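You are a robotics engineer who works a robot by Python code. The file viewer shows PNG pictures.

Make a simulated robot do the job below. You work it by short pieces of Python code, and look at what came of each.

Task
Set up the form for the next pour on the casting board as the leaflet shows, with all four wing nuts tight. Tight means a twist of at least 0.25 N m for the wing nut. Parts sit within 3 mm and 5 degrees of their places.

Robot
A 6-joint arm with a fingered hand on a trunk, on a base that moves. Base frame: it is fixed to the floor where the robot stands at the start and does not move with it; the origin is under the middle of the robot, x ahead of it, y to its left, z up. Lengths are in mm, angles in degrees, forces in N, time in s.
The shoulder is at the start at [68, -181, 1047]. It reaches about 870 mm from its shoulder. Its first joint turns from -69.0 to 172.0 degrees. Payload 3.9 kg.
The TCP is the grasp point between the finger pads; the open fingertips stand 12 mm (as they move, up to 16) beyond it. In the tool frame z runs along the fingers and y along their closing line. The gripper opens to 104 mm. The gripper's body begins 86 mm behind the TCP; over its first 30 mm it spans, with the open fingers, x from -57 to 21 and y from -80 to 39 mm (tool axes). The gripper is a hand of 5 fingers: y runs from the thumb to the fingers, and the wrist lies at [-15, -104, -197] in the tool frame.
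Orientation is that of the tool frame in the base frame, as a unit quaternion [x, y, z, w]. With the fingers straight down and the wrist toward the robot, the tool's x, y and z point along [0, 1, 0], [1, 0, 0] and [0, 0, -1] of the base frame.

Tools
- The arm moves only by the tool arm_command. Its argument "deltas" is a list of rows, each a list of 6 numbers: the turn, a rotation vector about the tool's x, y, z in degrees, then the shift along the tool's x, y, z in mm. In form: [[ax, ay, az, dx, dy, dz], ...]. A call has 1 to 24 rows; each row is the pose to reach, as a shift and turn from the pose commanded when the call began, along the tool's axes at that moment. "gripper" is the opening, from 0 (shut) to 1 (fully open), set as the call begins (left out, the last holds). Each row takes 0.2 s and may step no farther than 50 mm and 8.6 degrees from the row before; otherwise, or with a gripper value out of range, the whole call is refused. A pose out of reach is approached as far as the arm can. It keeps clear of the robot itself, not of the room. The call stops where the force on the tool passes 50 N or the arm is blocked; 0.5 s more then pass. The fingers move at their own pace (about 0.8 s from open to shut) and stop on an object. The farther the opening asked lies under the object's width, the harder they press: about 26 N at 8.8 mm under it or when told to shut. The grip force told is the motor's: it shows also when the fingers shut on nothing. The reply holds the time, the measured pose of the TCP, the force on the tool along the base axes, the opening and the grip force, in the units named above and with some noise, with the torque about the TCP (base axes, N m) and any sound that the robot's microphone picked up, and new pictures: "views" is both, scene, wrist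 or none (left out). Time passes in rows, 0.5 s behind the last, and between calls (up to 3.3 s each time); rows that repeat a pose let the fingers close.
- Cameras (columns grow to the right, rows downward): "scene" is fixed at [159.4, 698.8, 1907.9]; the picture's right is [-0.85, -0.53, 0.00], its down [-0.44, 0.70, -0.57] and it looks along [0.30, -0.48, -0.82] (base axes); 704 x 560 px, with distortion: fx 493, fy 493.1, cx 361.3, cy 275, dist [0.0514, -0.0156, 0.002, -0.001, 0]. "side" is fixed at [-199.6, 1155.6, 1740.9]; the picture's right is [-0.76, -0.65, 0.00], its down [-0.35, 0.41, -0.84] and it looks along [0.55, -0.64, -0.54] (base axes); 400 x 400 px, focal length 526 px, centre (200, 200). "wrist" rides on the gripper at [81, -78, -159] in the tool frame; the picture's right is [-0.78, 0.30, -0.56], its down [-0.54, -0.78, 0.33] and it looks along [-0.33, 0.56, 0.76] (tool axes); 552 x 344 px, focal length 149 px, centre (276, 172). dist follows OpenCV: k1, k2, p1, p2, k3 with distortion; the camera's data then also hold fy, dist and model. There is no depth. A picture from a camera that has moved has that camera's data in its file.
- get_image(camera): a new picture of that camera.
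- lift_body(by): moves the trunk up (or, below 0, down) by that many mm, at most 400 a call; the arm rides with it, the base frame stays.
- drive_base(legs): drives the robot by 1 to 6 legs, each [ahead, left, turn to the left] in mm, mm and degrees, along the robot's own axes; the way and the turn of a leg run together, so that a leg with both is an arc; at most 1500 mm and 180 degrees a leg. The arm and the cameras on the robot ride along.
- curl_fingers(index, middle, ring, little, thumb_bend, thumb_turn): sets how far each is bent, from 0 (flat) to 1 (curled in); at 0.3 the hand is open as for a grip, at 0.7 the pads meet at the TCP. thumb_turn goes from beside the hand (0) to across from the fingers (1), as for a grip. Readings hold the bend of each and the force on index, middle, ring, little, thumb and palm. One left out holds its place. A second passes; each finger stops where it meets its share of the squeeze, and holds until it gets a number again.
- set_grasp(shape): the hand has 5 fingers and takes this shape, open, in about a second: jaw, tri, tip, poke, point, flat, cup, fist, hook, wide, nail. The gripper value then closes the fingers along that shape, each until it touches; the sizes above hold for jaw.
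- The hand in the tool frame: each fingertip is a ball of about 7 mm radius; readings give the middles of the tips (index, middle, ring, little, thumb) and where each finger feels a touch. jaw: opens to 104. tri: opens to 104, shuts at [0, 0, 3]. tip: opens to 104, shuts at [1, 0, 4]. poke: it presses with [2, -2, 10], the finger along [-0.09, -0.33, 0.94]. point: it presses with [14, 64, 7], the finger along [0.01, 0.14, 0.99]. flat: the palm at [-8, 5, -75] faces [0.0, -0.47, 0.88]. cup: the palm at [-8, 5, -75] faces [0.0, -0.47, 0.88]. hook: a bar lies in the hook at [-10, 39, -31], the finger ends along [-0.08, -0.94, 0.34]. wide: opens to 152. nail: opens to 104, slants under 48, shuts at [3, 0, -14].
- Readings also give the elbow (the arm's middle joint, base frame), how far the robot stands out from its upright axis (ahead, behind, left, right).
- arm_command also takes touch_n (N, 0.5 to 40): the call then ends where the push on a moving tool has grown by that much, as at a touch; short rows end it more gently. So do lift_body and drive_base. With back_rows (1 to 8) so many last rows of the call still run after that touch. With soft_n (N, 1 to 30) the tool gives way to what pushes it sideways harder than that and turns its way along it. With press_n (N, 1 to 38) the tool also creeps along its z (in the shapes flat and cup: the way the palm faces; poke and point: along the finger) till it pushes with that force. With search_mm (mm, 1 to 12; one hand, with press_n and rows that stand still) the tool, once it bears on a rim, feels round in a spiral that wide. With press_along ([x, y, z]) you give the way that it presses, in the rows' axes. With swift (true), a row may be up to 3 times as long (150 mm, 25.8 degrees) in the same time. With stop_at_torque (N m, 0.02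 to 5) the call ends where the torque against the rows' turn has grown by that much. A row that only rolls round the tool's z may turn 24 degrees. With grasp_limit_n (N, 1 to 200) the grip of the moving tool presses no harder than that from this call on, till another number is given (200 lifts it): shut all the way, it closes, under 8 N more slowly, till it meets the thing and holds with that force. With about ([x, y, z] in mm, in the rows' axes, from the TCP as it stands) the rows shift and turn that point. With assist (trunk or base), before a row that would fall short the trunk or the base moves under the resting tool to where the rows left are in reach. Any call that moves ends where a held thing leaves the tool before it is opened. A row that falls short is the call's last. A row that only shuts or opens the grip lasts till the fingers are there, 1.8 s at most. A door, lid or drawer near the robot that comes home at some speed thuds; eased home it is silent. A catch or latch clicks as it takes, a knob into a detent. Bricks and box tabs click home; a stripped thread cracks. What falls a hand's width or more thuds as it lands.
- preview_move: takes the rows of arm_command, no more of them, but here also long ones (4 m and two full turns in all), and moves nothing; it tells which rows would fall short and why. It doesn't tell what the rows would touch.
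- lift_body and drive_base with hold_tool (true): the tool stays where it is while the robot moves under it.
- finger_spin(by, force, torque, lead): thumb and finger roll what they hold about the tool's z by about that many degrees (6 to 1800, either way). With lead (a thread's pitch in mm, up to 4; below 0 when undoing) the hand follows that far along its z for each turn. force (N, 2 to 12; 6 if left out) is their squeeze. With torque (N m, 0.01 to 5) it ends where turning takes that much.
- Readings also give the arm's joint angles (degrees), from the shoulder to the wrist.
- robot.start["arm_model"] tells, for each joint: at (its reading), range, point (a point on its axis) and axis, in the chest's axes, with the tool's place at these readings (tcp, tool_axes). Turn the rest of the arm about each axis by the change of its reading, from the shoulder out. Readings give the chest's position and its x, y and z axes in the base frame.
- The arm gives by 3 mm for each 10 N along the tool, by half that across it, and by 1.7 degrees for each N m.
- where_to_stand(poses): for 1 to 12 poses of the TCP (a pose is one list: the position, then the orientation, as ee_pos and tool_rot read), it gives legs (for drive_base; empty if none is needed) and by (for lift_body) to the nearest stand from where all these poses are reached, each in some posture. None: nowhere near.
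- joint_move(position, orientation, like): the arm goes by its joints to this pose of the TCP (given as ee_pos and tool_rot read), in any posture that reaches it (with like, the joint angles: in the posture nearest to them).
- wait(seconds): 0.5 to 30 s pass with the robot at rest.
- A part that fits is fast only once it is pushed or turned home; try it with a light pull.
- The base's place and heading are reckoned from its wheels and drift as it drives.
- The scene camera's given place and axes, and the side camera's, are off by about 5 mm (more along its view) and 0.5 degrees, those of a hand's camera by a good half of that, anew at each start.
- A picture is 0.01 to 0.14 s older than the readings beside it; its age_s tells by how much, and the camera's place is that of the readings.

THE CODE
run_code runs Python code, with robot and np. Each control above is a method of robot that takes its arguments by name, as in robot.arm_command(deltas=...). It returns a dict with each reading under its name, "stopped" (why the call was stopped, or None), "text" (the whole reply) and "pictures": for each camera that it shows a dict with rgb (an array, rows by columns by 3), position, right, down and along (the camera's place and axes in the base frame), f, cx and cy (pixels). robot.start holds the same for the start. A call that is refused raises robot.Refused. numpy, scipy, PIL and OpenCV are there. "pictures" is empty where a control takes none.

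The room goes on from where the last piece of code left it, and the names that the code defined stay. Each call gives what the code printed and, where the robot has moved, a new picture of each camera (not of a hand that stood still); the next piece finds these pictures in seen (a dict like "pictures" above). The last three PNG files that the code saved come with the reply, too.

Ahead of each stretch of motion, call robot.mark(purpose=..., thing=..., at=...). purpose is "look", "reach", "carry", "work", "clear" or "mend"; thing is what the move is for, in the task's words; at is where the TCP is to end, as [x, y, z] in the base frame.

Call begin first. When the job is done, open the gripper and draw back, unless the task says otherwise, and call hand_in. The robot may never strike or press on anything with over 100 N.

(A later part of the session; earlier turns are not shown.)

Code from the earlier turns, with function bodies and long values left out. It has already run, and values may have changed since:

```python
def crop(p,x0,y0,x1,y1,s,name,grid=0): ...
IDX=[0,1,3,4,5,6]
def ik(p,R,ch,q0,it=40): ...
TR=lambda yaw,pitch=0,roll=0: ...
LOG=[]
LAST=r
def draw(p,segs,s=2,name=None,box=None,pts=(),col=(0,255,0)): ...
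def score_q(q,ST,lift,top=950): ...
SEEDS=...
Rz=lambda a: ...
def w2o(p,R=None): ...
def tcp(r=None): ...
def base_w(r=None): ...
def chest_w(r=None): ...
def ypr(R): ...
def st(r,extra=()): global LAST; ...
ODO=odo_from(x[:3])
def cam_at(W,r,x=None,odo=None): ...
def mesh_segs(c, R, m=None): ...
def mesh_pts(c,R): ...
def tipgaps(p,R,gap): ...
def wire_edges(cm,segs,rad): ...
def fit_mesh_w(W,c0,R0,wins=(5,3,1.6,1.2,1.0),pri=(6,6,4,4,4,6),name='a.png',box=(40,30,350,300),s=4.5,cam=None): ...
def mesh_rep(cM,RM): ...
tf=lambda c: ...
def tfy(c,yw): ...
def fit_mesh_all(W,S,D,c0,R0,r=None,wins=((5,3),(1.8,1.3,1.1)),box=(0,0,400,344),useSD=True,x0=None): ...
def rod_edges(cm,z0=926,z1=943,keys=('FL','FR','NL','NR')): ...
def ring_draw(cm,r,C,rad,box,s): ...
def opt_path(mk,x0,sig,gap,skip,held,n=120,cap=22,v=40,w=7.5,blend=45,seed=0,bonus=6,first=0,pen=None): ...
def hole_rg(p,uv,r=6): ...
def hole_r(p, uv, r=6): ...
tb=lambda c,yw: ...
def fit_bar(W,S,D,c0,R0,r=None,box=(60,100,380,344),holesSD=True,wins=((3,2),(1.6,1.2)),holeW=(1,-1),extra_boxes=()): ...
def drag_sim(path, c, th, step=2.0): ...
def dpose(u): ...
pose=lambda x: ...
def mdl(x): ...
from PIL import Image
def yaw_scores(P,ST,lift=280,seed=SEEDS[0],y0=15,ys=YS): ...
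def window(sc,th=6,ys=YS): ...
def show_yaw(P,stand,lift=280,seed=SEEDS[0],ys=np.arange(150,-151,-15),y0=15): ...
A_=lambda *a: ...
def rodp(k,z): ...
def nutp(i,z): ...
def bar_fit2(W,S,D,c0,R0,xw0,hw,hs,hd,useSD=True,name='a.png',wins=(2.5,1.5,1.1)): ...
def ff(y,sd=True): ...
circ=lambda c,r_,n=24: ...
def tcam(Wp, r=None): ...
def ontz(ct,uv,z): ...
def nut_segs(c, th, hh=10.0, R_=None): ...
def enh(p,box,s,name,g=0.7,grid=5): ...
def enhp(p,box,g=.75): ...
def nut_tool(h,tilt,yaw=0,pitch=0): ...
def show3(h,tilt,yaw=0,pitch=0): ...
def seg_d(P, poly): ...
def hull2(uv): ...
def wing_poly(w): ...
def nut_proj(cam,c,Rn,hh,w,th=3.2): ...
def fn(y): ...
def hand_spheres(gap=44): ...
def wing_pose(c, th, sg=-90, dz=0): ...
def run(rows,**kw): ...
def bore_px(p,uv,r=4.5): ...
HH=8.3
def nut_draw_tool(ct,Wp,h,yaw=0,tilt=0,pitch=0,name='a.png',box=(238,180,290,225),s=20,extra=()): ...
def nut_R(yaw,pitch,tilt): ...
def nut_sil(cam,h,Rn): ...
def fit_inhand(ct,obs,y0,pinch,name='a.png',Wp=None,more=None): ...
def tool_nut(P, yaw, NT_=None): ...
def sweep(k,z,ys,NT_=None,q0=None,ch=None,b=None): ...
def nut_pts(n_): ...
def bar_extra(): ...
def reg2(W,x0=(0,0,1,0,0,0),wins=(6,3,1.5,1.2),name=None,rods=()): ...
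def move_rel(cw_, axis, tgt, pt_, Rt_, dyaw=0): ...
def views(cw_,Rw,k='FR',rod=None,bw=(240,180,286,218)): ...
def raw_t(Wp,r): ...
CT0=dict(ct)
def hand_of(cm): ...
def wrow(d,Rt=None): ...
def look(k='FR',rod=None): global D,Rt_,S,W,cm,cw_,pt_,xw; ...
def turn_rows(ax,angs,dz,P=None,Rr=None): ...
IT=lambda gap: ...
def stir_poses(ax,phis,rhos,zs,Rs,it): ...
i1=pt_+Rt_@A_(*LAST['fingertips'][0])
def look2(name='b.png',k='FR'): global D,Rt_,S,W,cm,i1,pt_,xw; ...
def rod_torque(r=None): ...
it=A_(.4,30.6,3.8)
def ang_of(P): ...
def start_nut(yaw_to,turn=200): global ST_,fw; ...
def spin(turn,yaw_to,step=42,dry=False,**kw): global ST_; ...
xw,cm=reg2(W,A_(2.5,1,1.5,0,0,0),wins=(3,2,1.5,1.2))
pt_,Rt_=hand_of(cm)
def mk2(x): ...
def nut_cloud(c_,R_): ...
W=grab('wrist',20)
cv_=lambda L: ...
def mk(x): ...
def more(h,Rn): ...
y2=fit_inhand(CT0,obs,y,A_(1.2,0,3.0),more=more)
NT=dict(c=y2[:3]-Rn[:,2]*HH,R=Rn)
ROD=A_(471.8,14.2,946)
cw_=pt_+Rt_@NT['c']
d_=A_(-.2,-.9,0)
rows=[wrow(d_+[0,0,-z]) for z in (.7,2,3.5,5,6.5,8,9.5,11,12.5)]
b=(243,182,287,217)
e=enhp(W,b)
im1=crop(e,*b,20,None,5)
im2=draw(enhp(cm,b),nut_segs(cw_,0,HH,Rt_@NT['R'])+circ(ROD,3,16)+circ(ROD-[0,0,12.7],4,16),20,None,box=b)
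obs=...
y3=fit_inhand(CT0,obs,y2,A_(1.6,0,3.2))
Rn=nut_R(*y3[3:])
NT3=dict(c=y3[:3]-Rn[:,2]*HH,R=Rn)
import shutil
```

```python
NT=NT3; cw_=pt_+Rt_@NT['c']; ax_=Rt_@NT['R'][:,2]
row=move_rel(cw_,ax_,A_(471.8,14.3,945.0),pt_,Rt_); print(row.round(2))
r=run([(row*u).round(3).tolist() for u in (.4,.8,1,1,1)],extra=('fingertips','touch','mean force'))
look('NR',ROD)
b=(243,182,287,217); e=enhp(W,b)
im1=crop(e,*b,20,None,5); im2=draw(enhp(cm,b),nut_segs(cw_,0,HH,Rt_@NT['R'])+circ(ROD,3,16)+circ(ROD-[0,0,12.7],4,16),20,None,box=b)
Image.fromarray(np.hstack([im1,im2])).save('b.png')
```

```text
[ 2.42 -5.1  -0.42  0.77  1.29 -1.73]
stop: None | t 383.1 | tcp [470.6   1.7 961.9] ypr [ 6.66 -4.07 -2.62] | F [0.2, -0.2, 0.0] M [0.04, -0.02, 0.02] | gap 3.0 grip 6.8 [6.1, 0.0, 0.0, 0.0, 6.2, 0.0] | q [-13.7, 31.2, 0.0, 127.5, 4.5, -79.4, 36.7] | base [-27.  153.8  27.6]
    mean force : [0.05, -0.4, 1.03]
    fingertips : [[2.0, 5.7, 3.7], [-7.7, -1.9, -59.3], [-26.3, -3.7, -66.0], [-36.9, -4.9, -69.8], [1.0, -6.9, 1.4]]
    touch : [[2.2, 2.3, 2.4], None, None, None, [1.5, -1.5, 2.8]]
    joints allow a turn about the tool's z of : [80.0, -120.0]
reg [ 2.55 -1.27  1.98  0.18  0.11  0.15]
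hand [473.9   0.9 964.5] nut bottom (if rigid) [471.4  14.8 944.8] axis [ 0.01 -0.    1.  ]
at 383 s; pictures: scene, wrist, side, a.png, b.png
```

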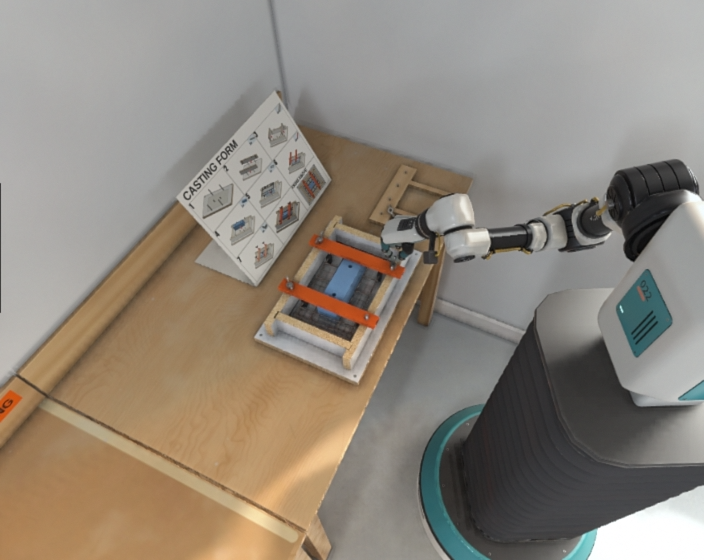

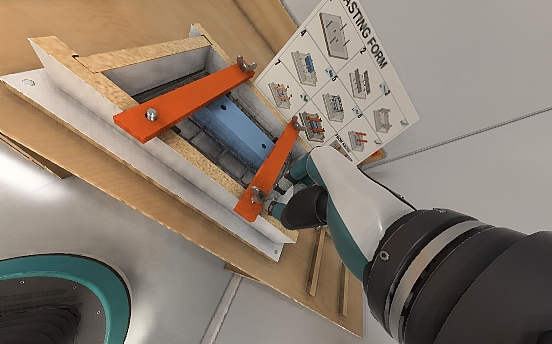

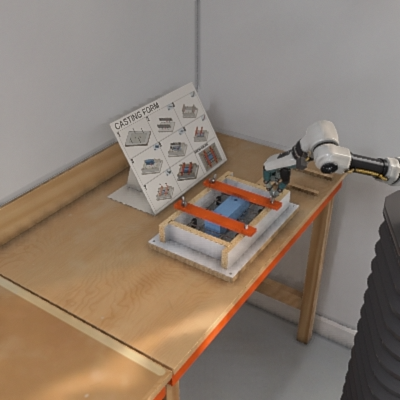

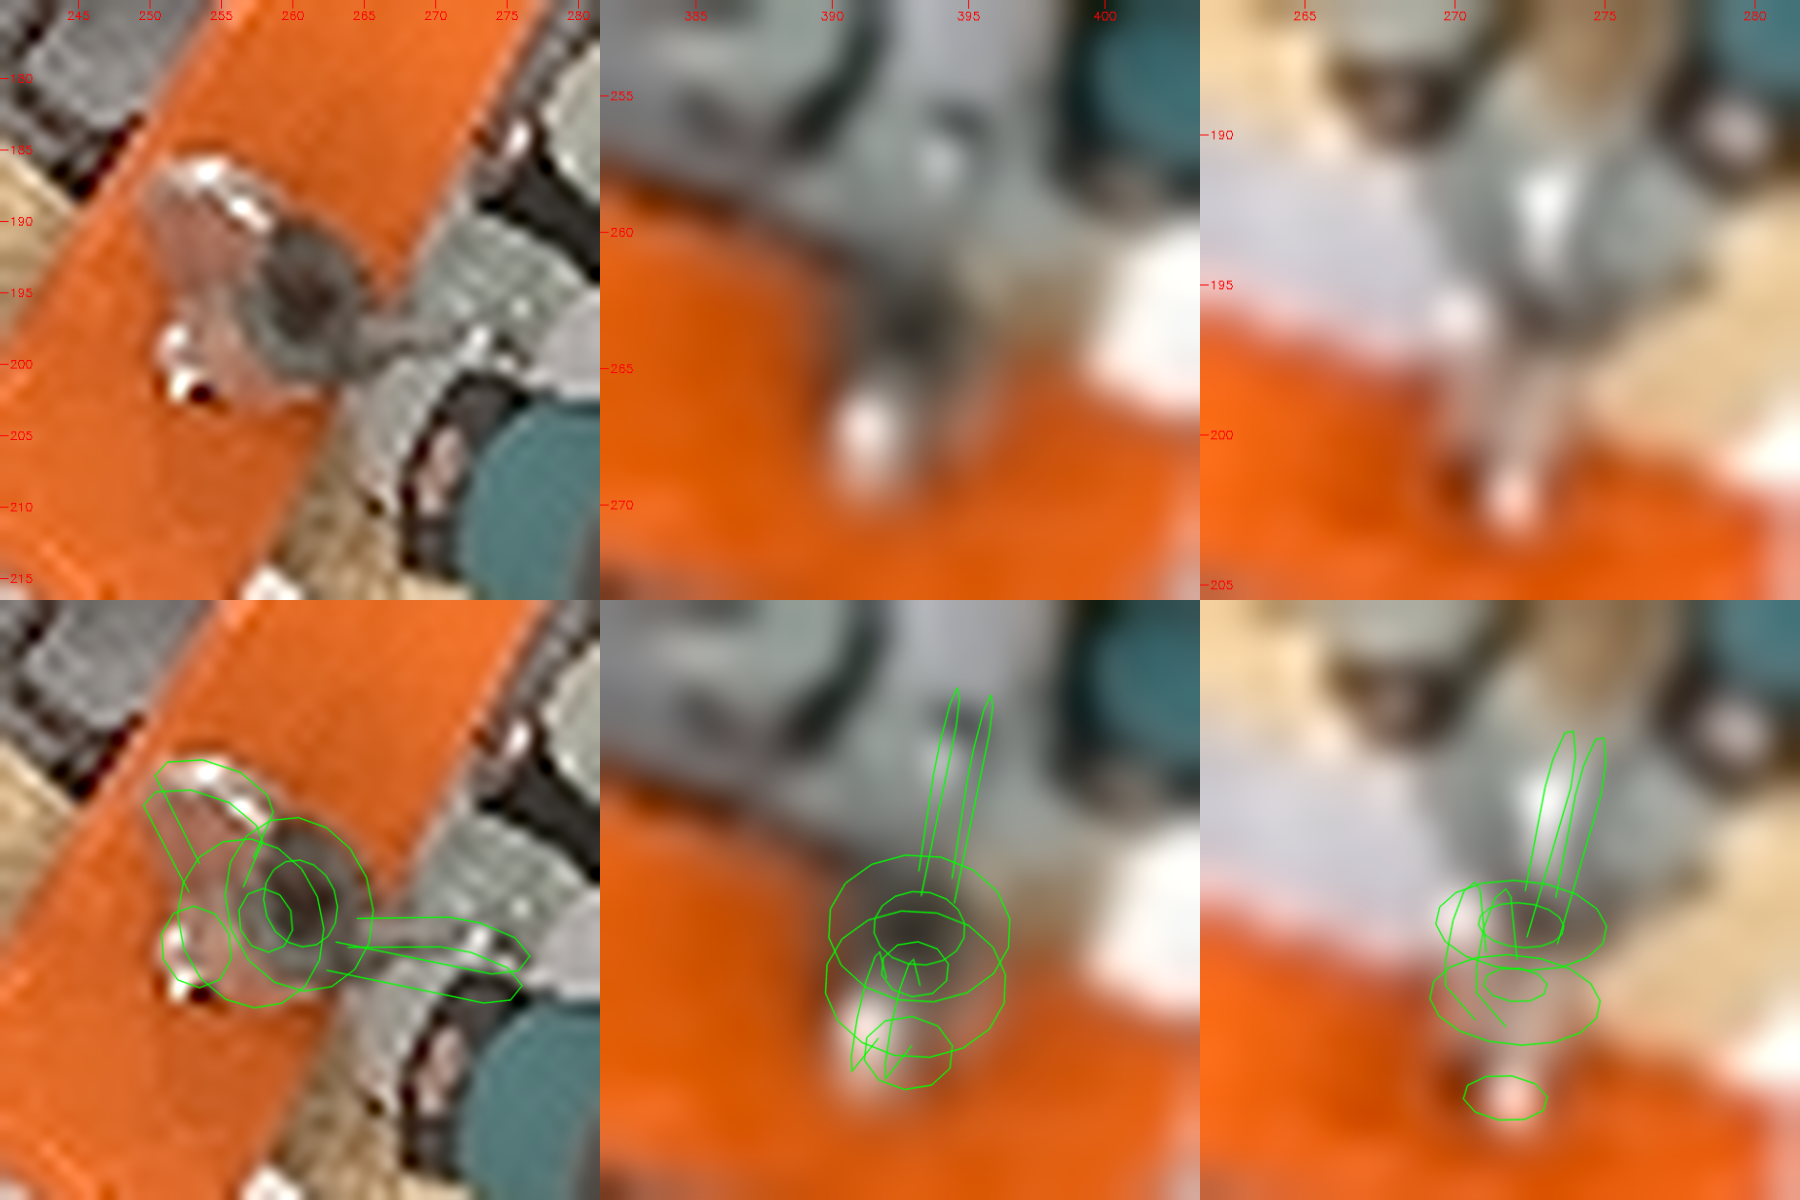

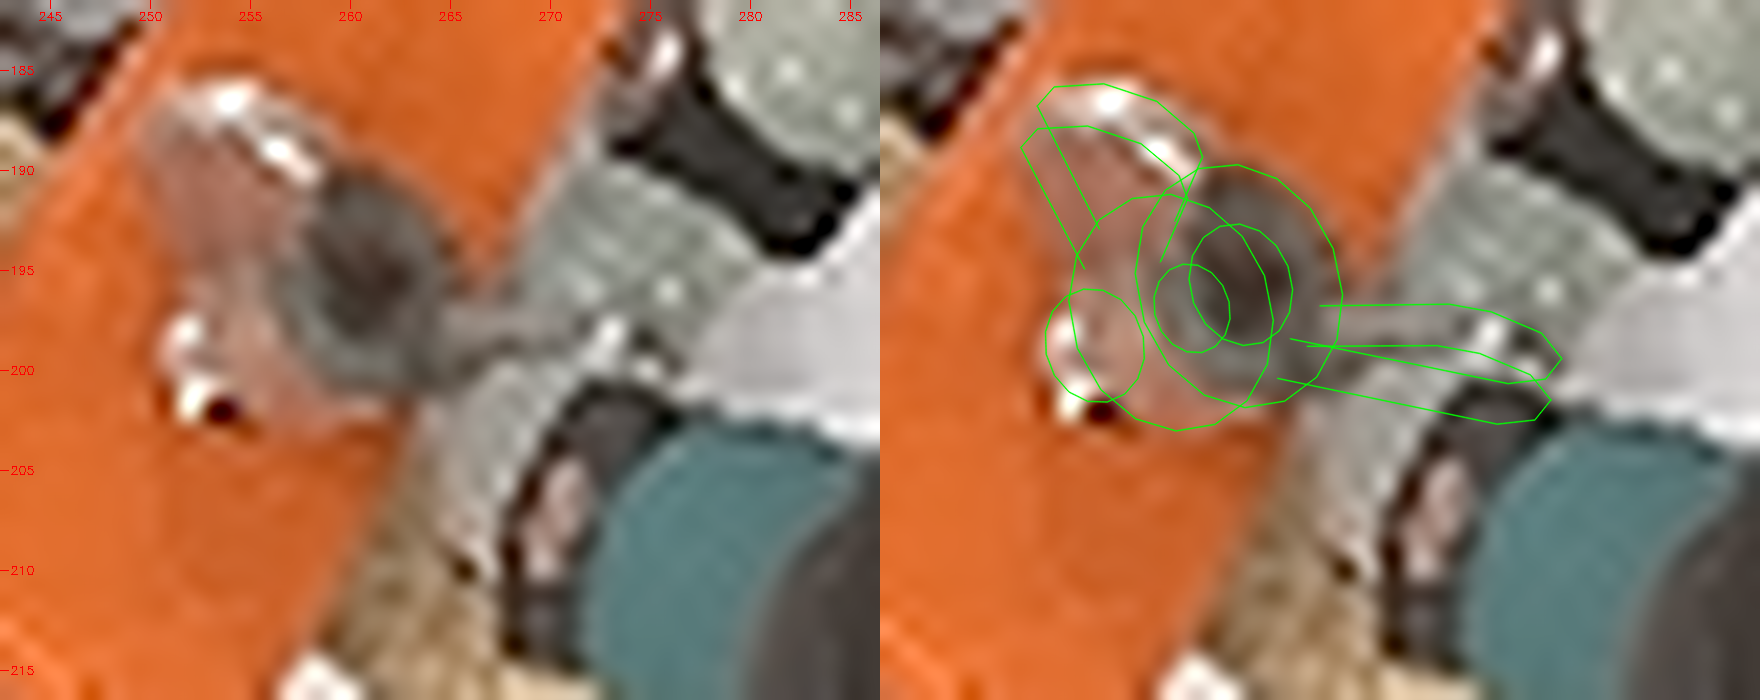

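```python
r=st(robot.wait(seconds=1.5),extra=('mean force','touch','fingertips')); print(r['text'])
print(ODO['R']@np.array(r.get('mean force',r['wrist_force'])))
for r_ in LOG:
    if 'mean force' in r_ and r_['t']>240: print(r_['t'],r_['mean force'],tcp(r_)[0].round(0),r_['finger forces'])
```

```text
stop: None | t 384.6 | tcp [470.7   1.7 962. ] ypr [ 6.66 -4.07 -2.62] | F [-0.3, -1.3, 0.9] M [0.0, 0.0, 0.0] | gap 3.0 grip 7.0 [6.1, 0.0, 0.0, 0.0, 6.1, 0.0] | q [-13.7, 31.2, 0.0, 127.5, 4.5, -79.4, 36.7] | base [-27.  153.8  27.6]
    mean force : [0.14, 0.05, 0.86]
    fingertips : [[2.0, 5.7, 3.7], [-7.7, -1.9, -59.3], [-26.3, -3.7, -66.0], [-36.9, -4.9, -69.8], [1.0, -6.9, 1.4]]
    touch : [[1.2, 1.5, 3.2], None, None, None, [1.2, -1.6, 2.9]]
t: 384.6
ee_pos: [466.4, 56.7, 962.0]
tool_rot: [0.617, 0.786, -0.004, 0.042]
wrist_force: [-0.3, -1.3, 0.9]
mean force: [0.14, 0.05, 0.86]
moment: [0.0, 0.0, 0.0]
finger_gap: 3.0
grasp_force: 7.0
shape: tip
bend: [0.7, 1.0, 1.0, 1.0, 0.69, 1.0]
finger forces: [6.1, 0.0, 0.0, 0.0, 6.1, 0.0]
fingertips: [[2.0, 5.7, 3.7], [-7.7, -1.9, -59.3], [-26.3, -3.7, -66.0], [-36.9, -4.9, -69.8], [1.0, -6.9, 1.4]]
touch: [[1.2, 1.5, 3.2], -, -, -, [1.2, -1.6, 2.9]]
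joint angles: [-13.7, 31.2, 0.0, 127.5, 4.5, -79.4, 36.7]
elbow: [127.4, -157.8, 1056.1]
trunk travel left (down, up): [-443.0, 15.0]
robot x, y, heading: [-46.1, 147.2, 34.6]
stands out: [413.0, 308.0, 284.0, 429.0]
chest position: [-69.7, 128.4, 1338.2]
chest axes: [[0.8249, 0.5654, -0.0006], [-0.5653, 0.8248, 0.003], [0.0022, -0.0021, 1.0]]
[0.15 0.03 0.86]
255.7 [0.13, 0.55, 2.42] [ 591. -193.  875.] [4.7, 0.1, 0.0, 0.0, 1.9, 0.1]
258.0 [0.14, 0.13, 0.09] [ 588. -194.  904.] [1.4, 0.0, 0.0, 0.0, 5.1, 0.0]
268.7 [-0.1, -0.12, 0.14] [ 576. -382.  880.] [1.4, 0.0, 0.1, 0.1, 1.5, 0.0]
269.7 [0.15, -1.06, 0.21] [ 574. -383.  879.] [11.1, 0.1, 0.1, 0.1, 9.5, 0.1]
280.8 [0.12, -0.29, -0.08] [667.  -0. 960.] [6.5, 0.0, 0.0, 0.0, 6.4, 0.0]
283.2 [0.26, -0.45, -0.28] [654.   9. 958.] [6.1, 0.0, 0.1, 0.0, 6.4, 0.1]
284.1 [0.07, 0.15, -0.58] [653.  11. 961.] [6.1, 0.1, 0.0, 0.0, 6.3, 0.1]
291.3 [-5.22, -3.0, 0.89] [643.  47. 954.] [5.7, 0.0, 0.0, 0.0, 0.0, 0.0]
297.9 [-1.08, 2.1, -0.13] [655.  15. 955.] [2.0, 0.0, 0.1, 0.0, 0.1, 0.1]
303.1 [-1.87, 2.06, -0.18] [652.  15. 950.] [2.3, 0.1, 0.1, 0.1, 0.1, 0.0]
318.6 [6.62, 1.9, 0.22] [671.  13. 951.] [13.5, 0.0, 0.0, 0.0, 6.8, 0.0]
326.3 [0.04, -0.44, -0.06] [ 573. -317.  881.] [6.4, 0.1, 0.0, 0.0, 5.9, 0.0]
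364.7 [3.43, 6.25, -0.08] [669. 166. 952.] [15.0, 0.1, 0.1, 0.1, 7.9, 0.0]
372.9 [0.07, -0.02, 0.64] [ 574. -254.  879.] [6.1, 0.1, 0.0, 0.0, 5.8, 0.0]
383.1 [0.05, -0.4, 1.03] [471.   2. 962.] [6.1, 0.0, 0.0, 0.0, 6.2, 0.0]
384.6 [0.14, 0.05, 0.86] [471.   2. 962.] [6.1, 0.0, 0.0, 0.0, 6.1, 0.0]
at 385 s; pictures: scene, wrist, side
```

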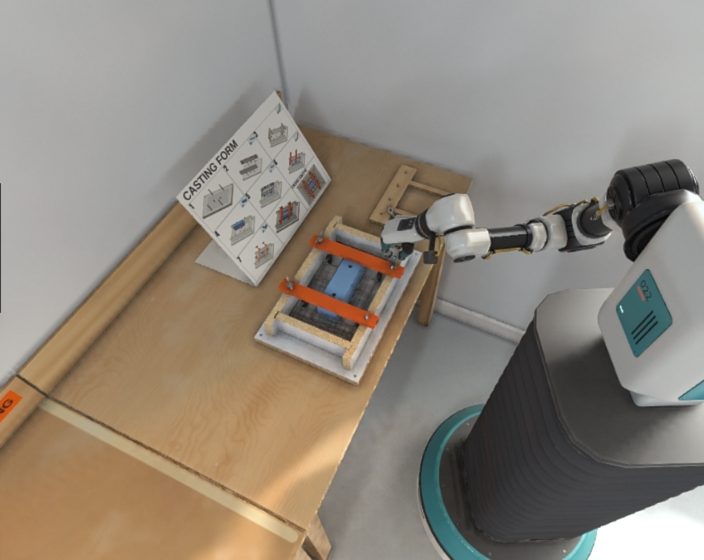

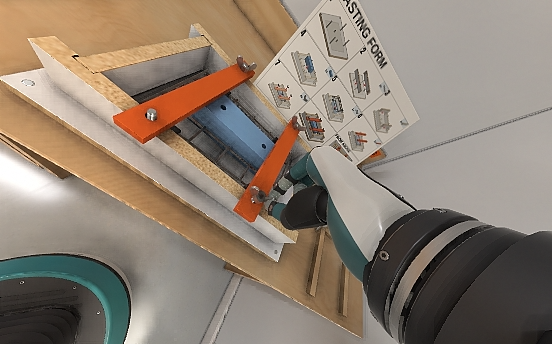

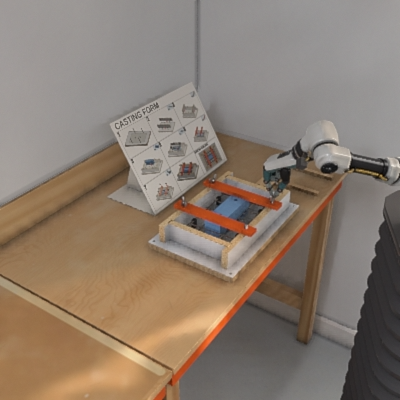

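```python
d_=A_(.2,-1.4,0)
r=run([wrow(d_*.5)]+[wrow(d_)]*6,extra=('mean force',))
print(ODO['R']@np.array(r['mean force']))
look('NR',ROD)
b=(243,182,287,217); e=enhp(W,b)
im1=crop(e,*b,20,None,5); im2=draw(enhp(cm,b),nut_segs(cw_,0,HH,Rt_@NT['R'])+circ(ROD,3,16)+circ(ROD-[0,0,12.7],4,16),20,None,box=b)
Image.fromarray(np.hstack([im1,im2])).save('b.png')
```

```text
stop: None | t 386.1 | tcp [471.5   0.5 962.7] ypr [ 6.66 -4.07 -2.62] | F [0.6, -0.6, 0.3] M [-0.02, -0.01, -0.01] | gap 3.3 grip 6.9 [6.1, 0.0, 0.1, 0.0, 5.9, 0.1] | q [-14.0, 31.8, 0.0, 127.5, 4.8, -79.1, 37.2] | base [-27.  153.8  27.6]
    mean force : [0.45, 0.12, 0.07]
    touch : [[1.7, 1.5, 2.8], None, None, None, [1.3, -2.0, 3.0]]
    joints allow a turn about the tool's z of : [80.0, -120.0]
[0.46 0.06 0.07]
reg [2.43 0.56 0.65 0.3  0.26 0.15]
hand [474.2  -0.8 964.4] nut bottom (if rigid) [471.8  13.2 944.6] axis [ 0.01 -0.    1.  ]
at 386 s; pictures: scene, wrist, side, a.png, b.png
```

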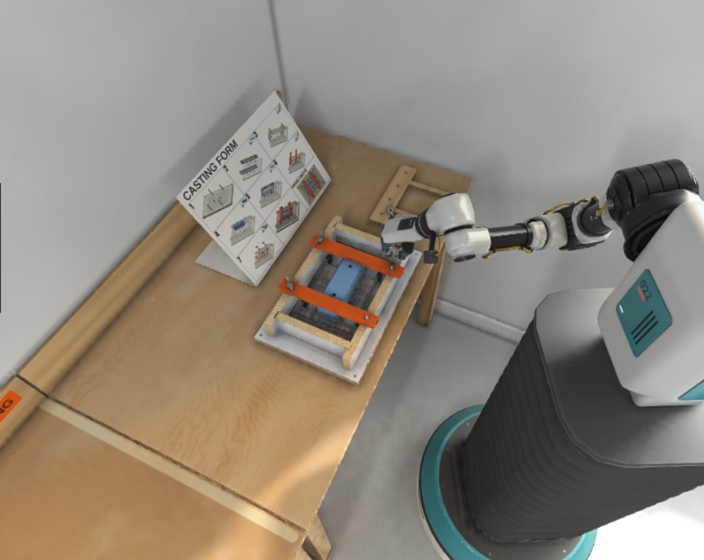

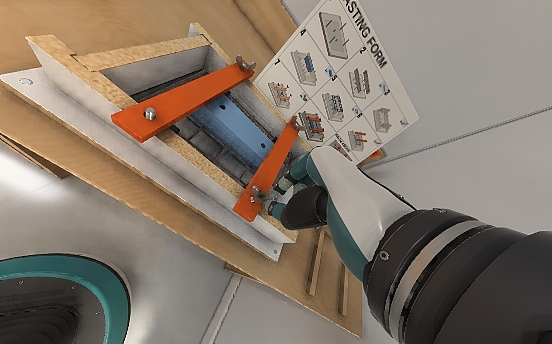

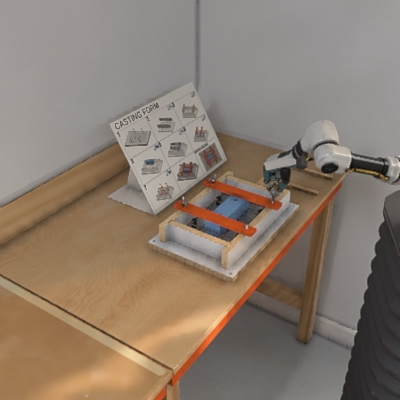

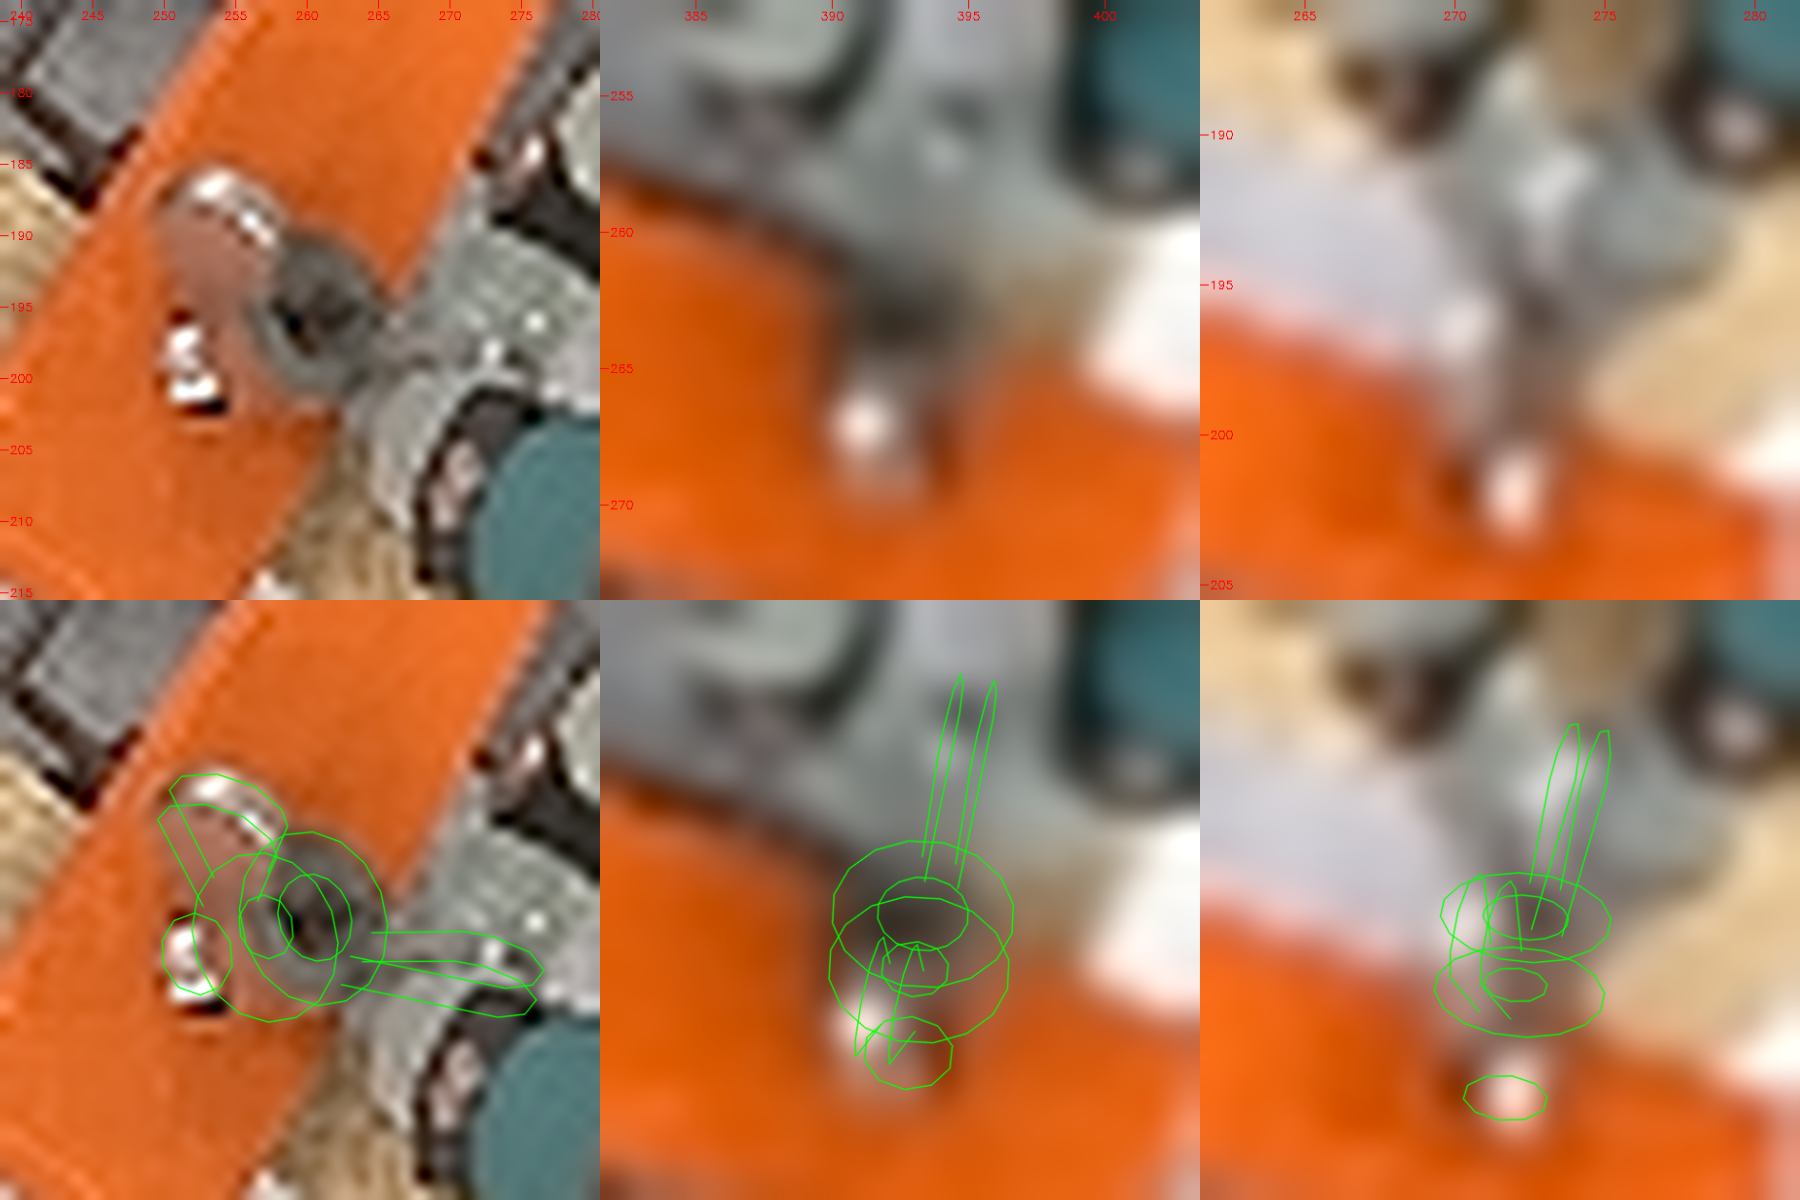

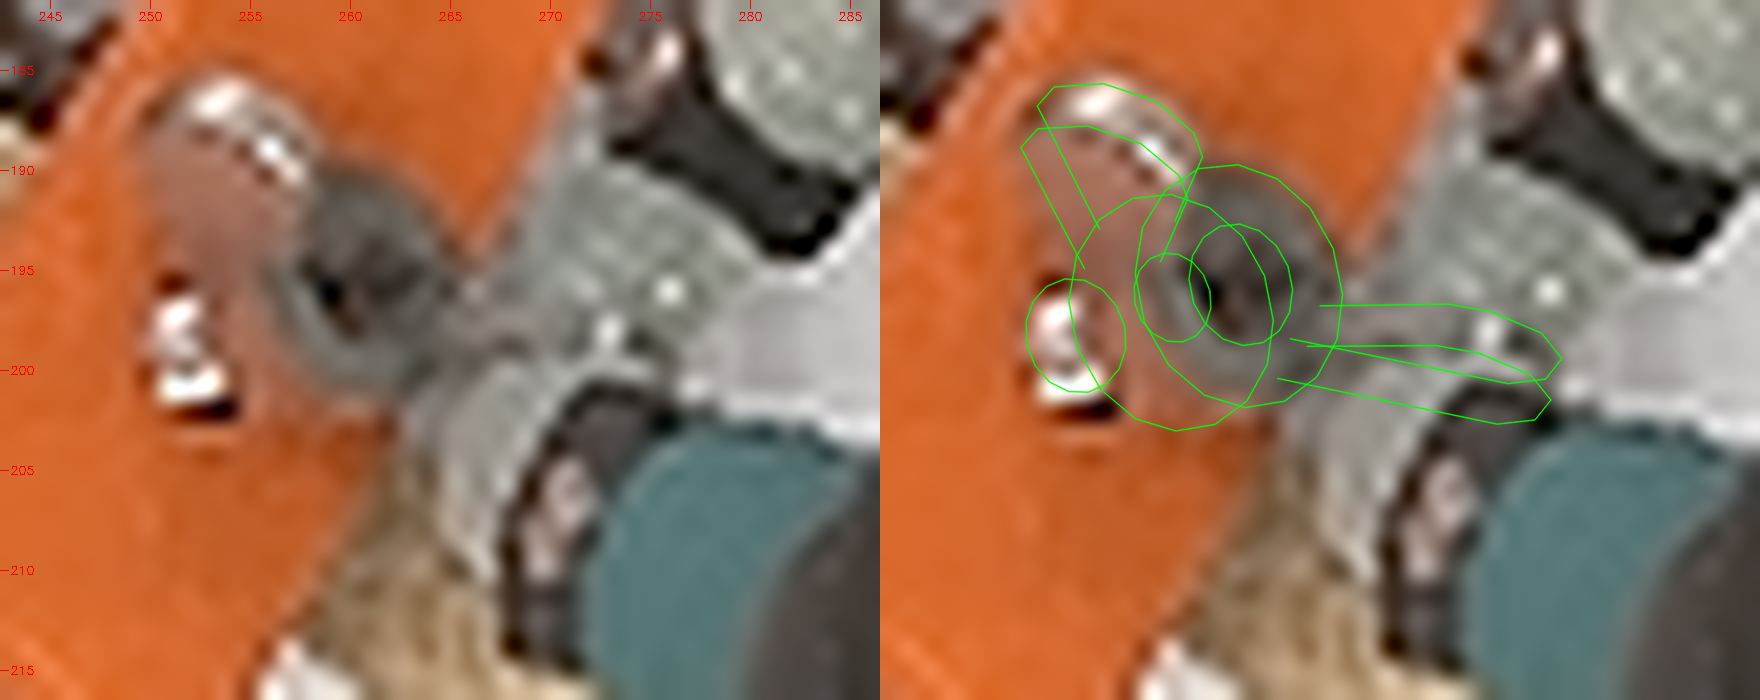

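```python
d_=A_(.3,0,0)
rows=[wrow(d_+[0,0,-z]) for z in (.7,1.6,2.6,3.6,4.6,5.6,6.6,7.6,8.6)]
r=run(rows,touch_n=1.6,ok=True,extra=('fingertips','touch'))
look('NR',ROD)
b=(243,182,287,217); e=enhp(W,b)
im1=crop(e,*b,20,None,5); im2=draw(enhp(cm,b),nut_segs(cw_,0,HH,Rt_@NT['R'])+circ(ROD,3,16)+circ(ROD-[0,0,12.7],4,16),20,None,box=b)
Image.fromarray(np.hstack([im1,im2])).save('b.png')
```

```text
stop: stopped in row 6: the force on the tool changed by as much as was asked; the commanded pose now lies on the row's line, as far along as the tool got | t 387.9 | tcp [471.7  -0.2 956.3] ypr [ 6.67 -3.98 -2.55] | F [-0.2, 0.0, -0.9] M [0.04, 0.02, 0.01] | gap 3.3 grip 7.2 [5.8, 0.0, 0.1, 0.0, 5.7, 0.1] | q [-14.1, 31.4, 0.0, 126.8, 4.4, -78.3, 36.9] | base [-27.  153.8  27.6]
    fingertips : [[1.5, 7.1, 4.1], [-7.7, -1.9, -59.3], [-26.3, -3.7, -66.0], [-36.9, -4.9, -69.8], [1.0, -6.9, 1.4]]
    touch : [[2.0, 2.7, 3.0], None, None, None, [1.1, -1.3, 3.4]]
    joints allow a turn about the tool's z of : [80.0, -130.0]
    stopped in row 6 : the force on the tool changed by as much as was asked; the commanded pose now lies on the row's line, as far along as the tool got
reg [ 1.46 -0.47  1.39  0.29  0.23  0.12]
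hand [474.9  -1.  959.6] nut bottom (if rigid) [472.5  12.9 939.9] axis [ 0.01 -0.    1.  ]
at 388 s; pictures: scene, wrist, side, a.png, b.png
```

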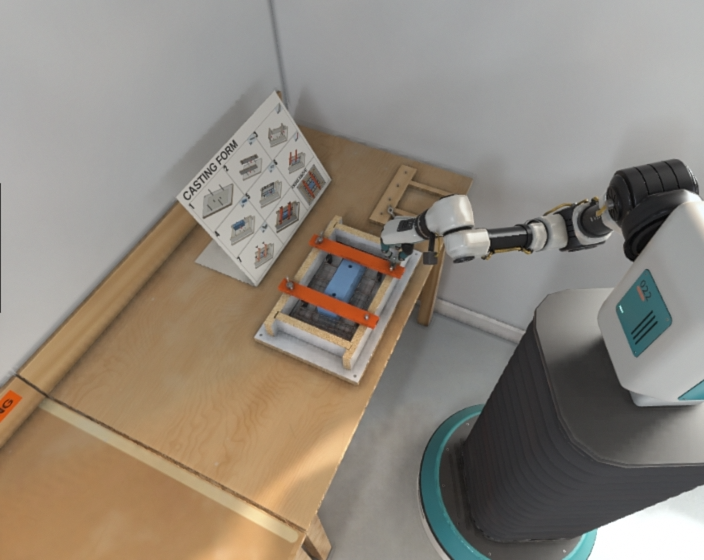

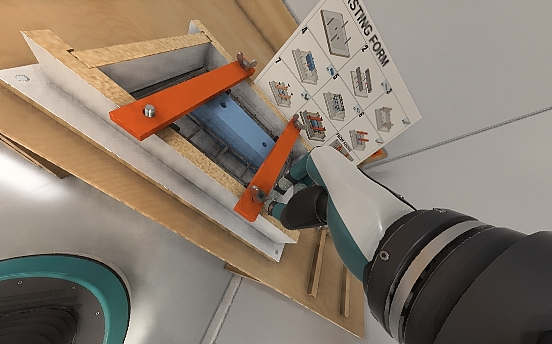

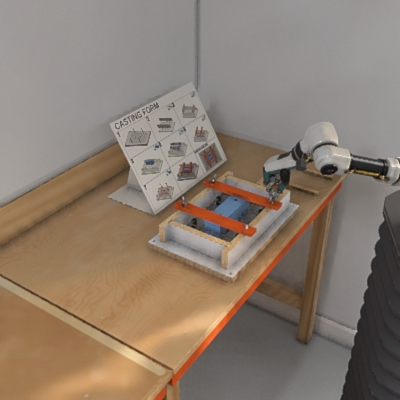

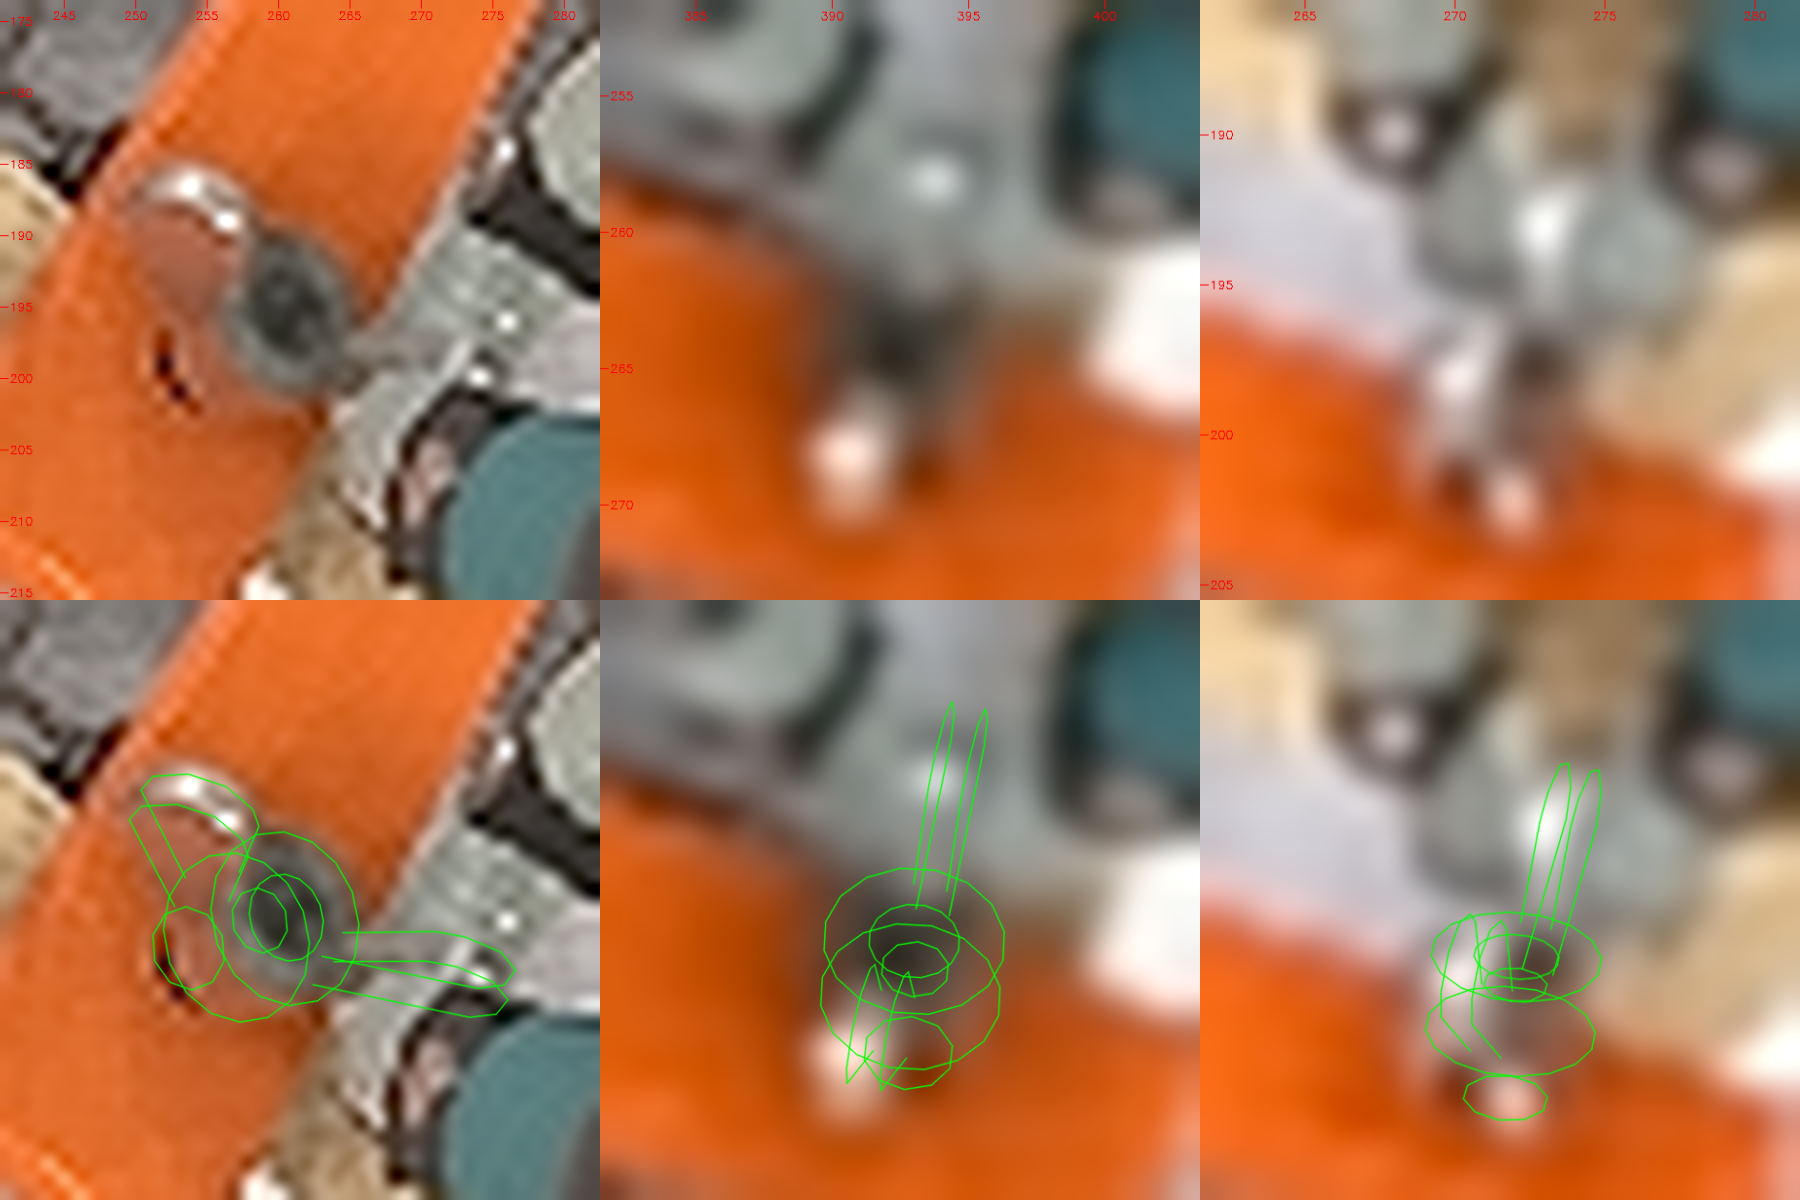

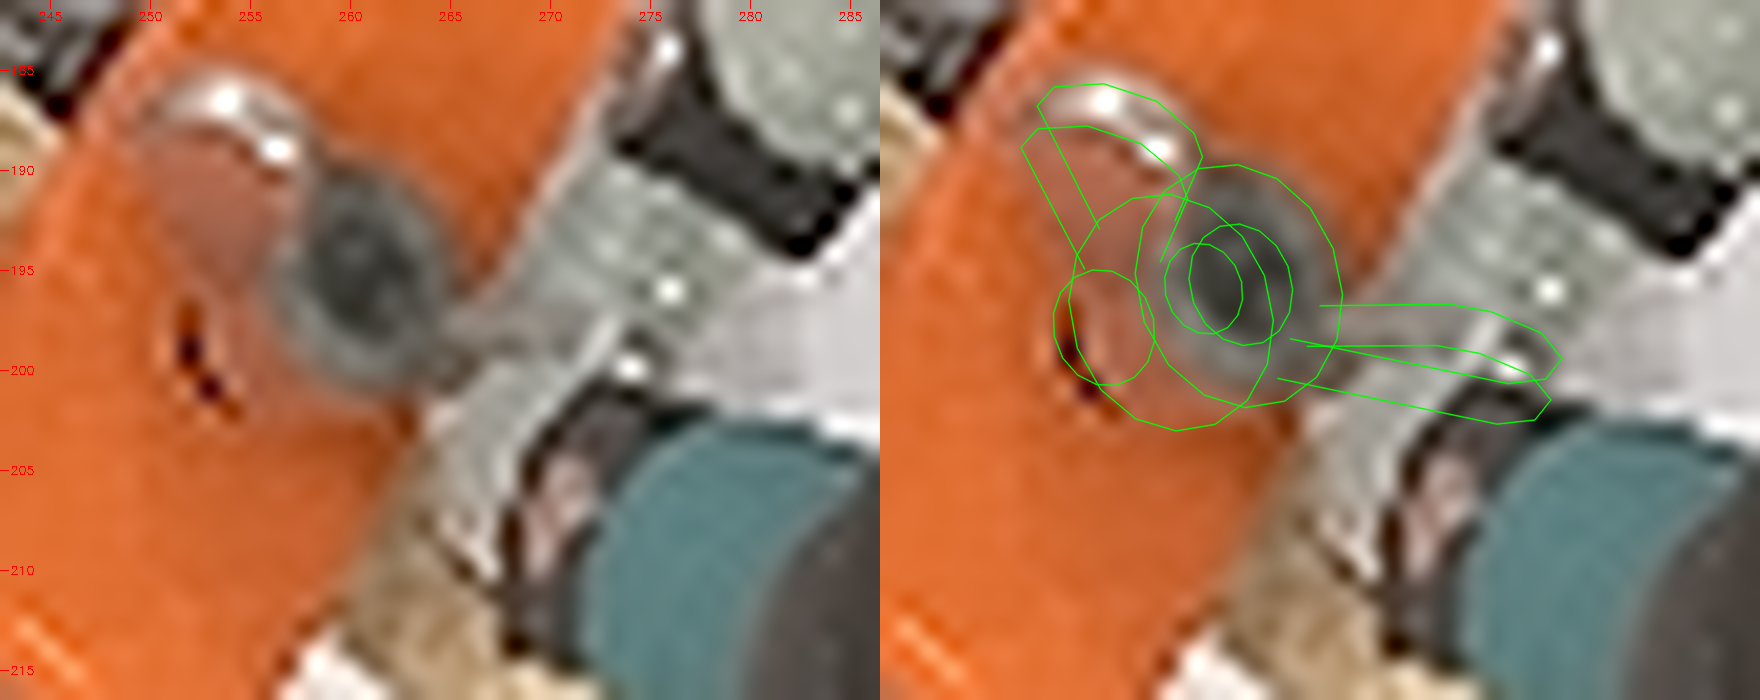

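```python
AX=A_(472.2,13.5); ROD=A_(472.0,13.8,946)
ch=chest_w(); q=np.array(LAST['joint angles'],float)
for yw in range(10,111,10):
    poses=stir_poses(AX,np.arange(0,361,30.),[17.7]*13,[953]*13,[TR(yw)]*13,it); qs=[]
    for p,R in poses:
        q,e=ik(p,R,ch,q); qs.append(q.copy())
    qs=np.array(qs); print(yw,np.ptp(qs,axis=0)[IDX].round(0),score_q(qs,np.tile(base_w(),(13,1)),280).min(0).round(0),round(e,1))
```

```text
10 [14. 21.  6.  7. 12. 18.] [10. 54. 80. 60.] 0.0
20 [32. 54.  9. 19. 32. 64.] [11. 79. 65. 31.] 0.0
30 [11. 21.  8. 16. 18. 31.] [13. 93. 66. 18.] 0.0
40 [11. 19. 13. 33. 22. 28.] [ 7. 91. 66. 14.] 11.9
50 [15. 17. 12. 35. 20. 34.] [ 12. 100.  69.   3.] 38.2
60 [21. 28.  9. 21. 31. 20.] [ 16. 122.  71.  -7.] 11.7
70 [30. 51. 24. 84. 30. 91.] [  0. 108.  71.   5.] 134.4
80 [13. 23. 20. 13. 14. 35.] [  0. 101.  77.   9.] 159.3
90 [ 7. 12. 13.  0. 10.  5.] [ 0. 99. 86. 24.] 174.1
100 [ 6.  9. 12.  0.  9.  1.] [ 0. 96. 92. 34.] 184.0
110 [ 5.  7. 12.  0.  9.  1.] [ 0. 93. 95. 43.] 188.9
at 388 s; pictures: none, as the robot has not moved
```

```python
def stir_map(ax,yaws,ch=None,b=None,z=953,it_=None):
    ch=chest_w() if ch is None else ch; b=base_w() if b is None else b; it_=it if it_ is None else it_
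    for yw in yaws:
        poses=stir_poses(ax,np.arange(0,361,30.)+yw,[17.7]*13,[z]*13,[TR(yw)]*13,it_); best=None
        for sd in SEEDS[:2]:
            q=sd.copy(); qs=[]; em=0
            for p,R in poses:
                q,e=ik(p,R,ch,q); qs.append(q.copy()); em=max(em,e)
            qs=np.array(qs); s_=score_q(qs,np.tile(b,(13,1)),280).min(0)
            if best is None or (em,-s_.min())<(best[0],-best[2].min()): best=(em,np.ptp(qs,axis=0)[IDX],s_)
        print(yw,'err',round(best[0],1),'ranges',best[1].round(0),'score',best[2].round(0))
def twist_map(ax,yaws,ch=None,b=None,z=952):
    ch=chest_w() if ch is None else ch; b=base_w() if b is None else b; q=SEEDS[0].copy()
    for yw in yaws:
        q,e=ik(A_(ax[0],ax[1],z),TR(yw),ch,q); print(yw,q[IDX].round(0),round(e,1),score_q(q[None],np.array([b]),280)[0].round(0))
stir_map(AX,range(-40,121,10))
twist_map(AX,range(-50,131,10))
```

```text
-40 err 0 ranges [6. 9. 6. 9. 2. 4.] score [ 14. -25.  69.  91.]
-30 err 0 ranges [ 6. 10.  6.  9.  2.  5.] score [ 18. -17.  72.  88.]
-20 err 0 ranges [ 7. 11.  6.  9.  1.  7.] score [16. -4. 75. 85.]
-10 err 0 ranges [ 8. 13.  6. 10.  2. 10.] score [13. 14. 78. 80.]
0 err 0 ranges [10. 16.  6.  9.  6. 13.] score [11. 32. 80. 72.]
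10 err 0 ranges [13. 20.  6.  7. 12. 18.] score [10. 54. 80. 60.]
20 err 13.5 ranges [34. 57.  9. 21. 32. 69.] score [11. 79. 66. 31.]
30 err 84.9 ranges [27. 37.  8. 23. 31. 51.] score [13. 93. 66. 18.]
40 err 148.0 ranges [18. 27. 11. 23. 26. 37.] score [10. 96. 67. 10.]
50 err 98.7 ranges [28. 32.  8. 41. 34. 53.] score [ 14. 107.  69.   8.]
60 err 95.6 ranges [ 5. 10.  8. 16. 10. 12.] score [ 17. 122.  70.  14.]
70 err 46.3 ranges [26. 45. 18. 84. 37. 94.] score [  0. 113.  71.  -3.]
80 err 173.2 ranges [41. 64. 27. 77. 38. 77.] score [  0. 102.  72.   9.]
90 err 0 ranges [16. 17.  8. 14. 19.  7.] score [ 33. 113.  74.  44.]
100 err 0 ranges [12. 12.  9. 10. 13.  6.] score [ 31. 103.  78.  63.]
110 err 0 ranges [11. 10. 10.  9. 10.  5.] score [20. 94. 77. 78.]
120 err 0 ranges [10.  8. 10.  8.  7.  6.] score [ 9. 86. 72. 90.]
-50 [   5.    6.  110.  -31. -104.   67.] 0.0 [11.  1. 63. 96.]
-40 [   2.    8.  114.  -26. -100.   60.] 0.0 [15.  7. 66. 92.]
-30 [ -1.  11. 117. -20. -96.  54.] 0.0 [19. 16. 69. 88.]
-20 [ -4.  15. 120. -13. -92.  48.] 0.0 [23. 24. 71. 84.]
-10 [ -7.  20. 123.  -5. -88.  44.] 0.0 [21. 35. 74. 80.]
0 [-10.  27. 125.   4. -83.  40.] 0.0 [19. 48. 75. 75.]
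10 [-14.  35. 126.  13. -76.  37.] 0.0 [18. 64. 77. 68.]
20 [-17.  43. 126.  22. -68.  33.] 0.0 [18. 80. 76. 60.]
30 [-20.  51. 125.  31. -60.  28.] 0.0 [19. 95. 76. 52.]
40 [-21.  58. 124.  40. -53.  19.] 0.0 [ 20. 108.  75.  45.]
50 [-22.  63. 122.  52. -48.   8.] 0.0 [ 22. 115.  75.  40.]
60 [-19.  65. 120.  64. -48.  -8.] 0.0 [ 24. 117.  75.  40.]
70 [-15.  64. 116.  75. -53. -24.] 0.0 [ 28. 116.  75.  45.]
80 [-10.  62. 113.  82. -61. -38.] 0.0 [ 31. 114.  76.  53.]
90 [ -4.  58. 109.  86. -71. -50.] 0.0 [ 35. 108.  76.  63.]
100 [  2.  54. 105.  87. -81. -60.] 0.0 [ 34. 101.  76.  73.]
110 [  7.  50. 101.  87. -92. -69.] 0.0 [23. 94. 74. 84.]
120 [  12.   46.   97.   85. -102.  -78.] 0.0 [13. 87. 72. 94.]
130 [  16.   42.   94.   82. -111.  -86.] 0.0 [  4.  80.  68. 103.]
at 388 s; pictures: none, as the robot has not moved
```

```python
robot.mark(purpose='work',thing='wing nut on the near-right rod',at=w2o(A_(AX[0],AX[1],952)).tolist())
r=start_nut(3)
look2(); print(rod_torque())
wa=np.degrees(np.arctan2(*(i1[:2]-AX)[::-1]))-30
views(A_(AX[0],AX[1],939.3),Rz(wa),'NR',rod=ROD); print(ST_['phi'],wa)
```

```text
check: joint margin 10, self 77 mm, room 156 mm, |q6| 76 end q [-14.  22. 131.   1. -85.  36.]
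  clear: [('bar2', 13, [0, 30, 4]), ('wN', 24, [0, 30, 4]), ('blue', 47, [0, 30, 4])]
wing at release -80.61080890551881
stop: None | t 393.3 | tcp [431.3  28.2 957.8] ypr [ 2.51 -0.25 -0.06] | F [-2.1, -1.2, 1.2] M [0.03, -0.06, -0.03] | gap 46.0 grip 0.0 [3.0, 0.0, 0.1, 0.0, 0.0, 0.1] | q [-13.6, 19.5, 0.0, 131.5, -1.6, -85.6, 34.5] | base [-27.  153.9  27.6]
    fingertips : [[1.7, 30.2, 4.0], [-8.0, -4.8, -47.1], [-24.4, -6.9, -55.7], [-36.1, -7.8, -61.9], [0.4, -30.5, 3.0]]
    touch : [[0.3, 40.9, -2.9], None, None, None, None]
    joints allow a turn about the tool's z of : [30.0, -130.0]
reg [3.03 1.23 1.75 0.08 0.1  0.17]
hand [434.1  28.9 959.9] index [464.2  32.1 955.9] rho 20.2 phi 113.0
0.040074174087248074
-248.6108089055188 83.28546486388021
at 393 s; pictures: scene, wrist, side, a.png
```

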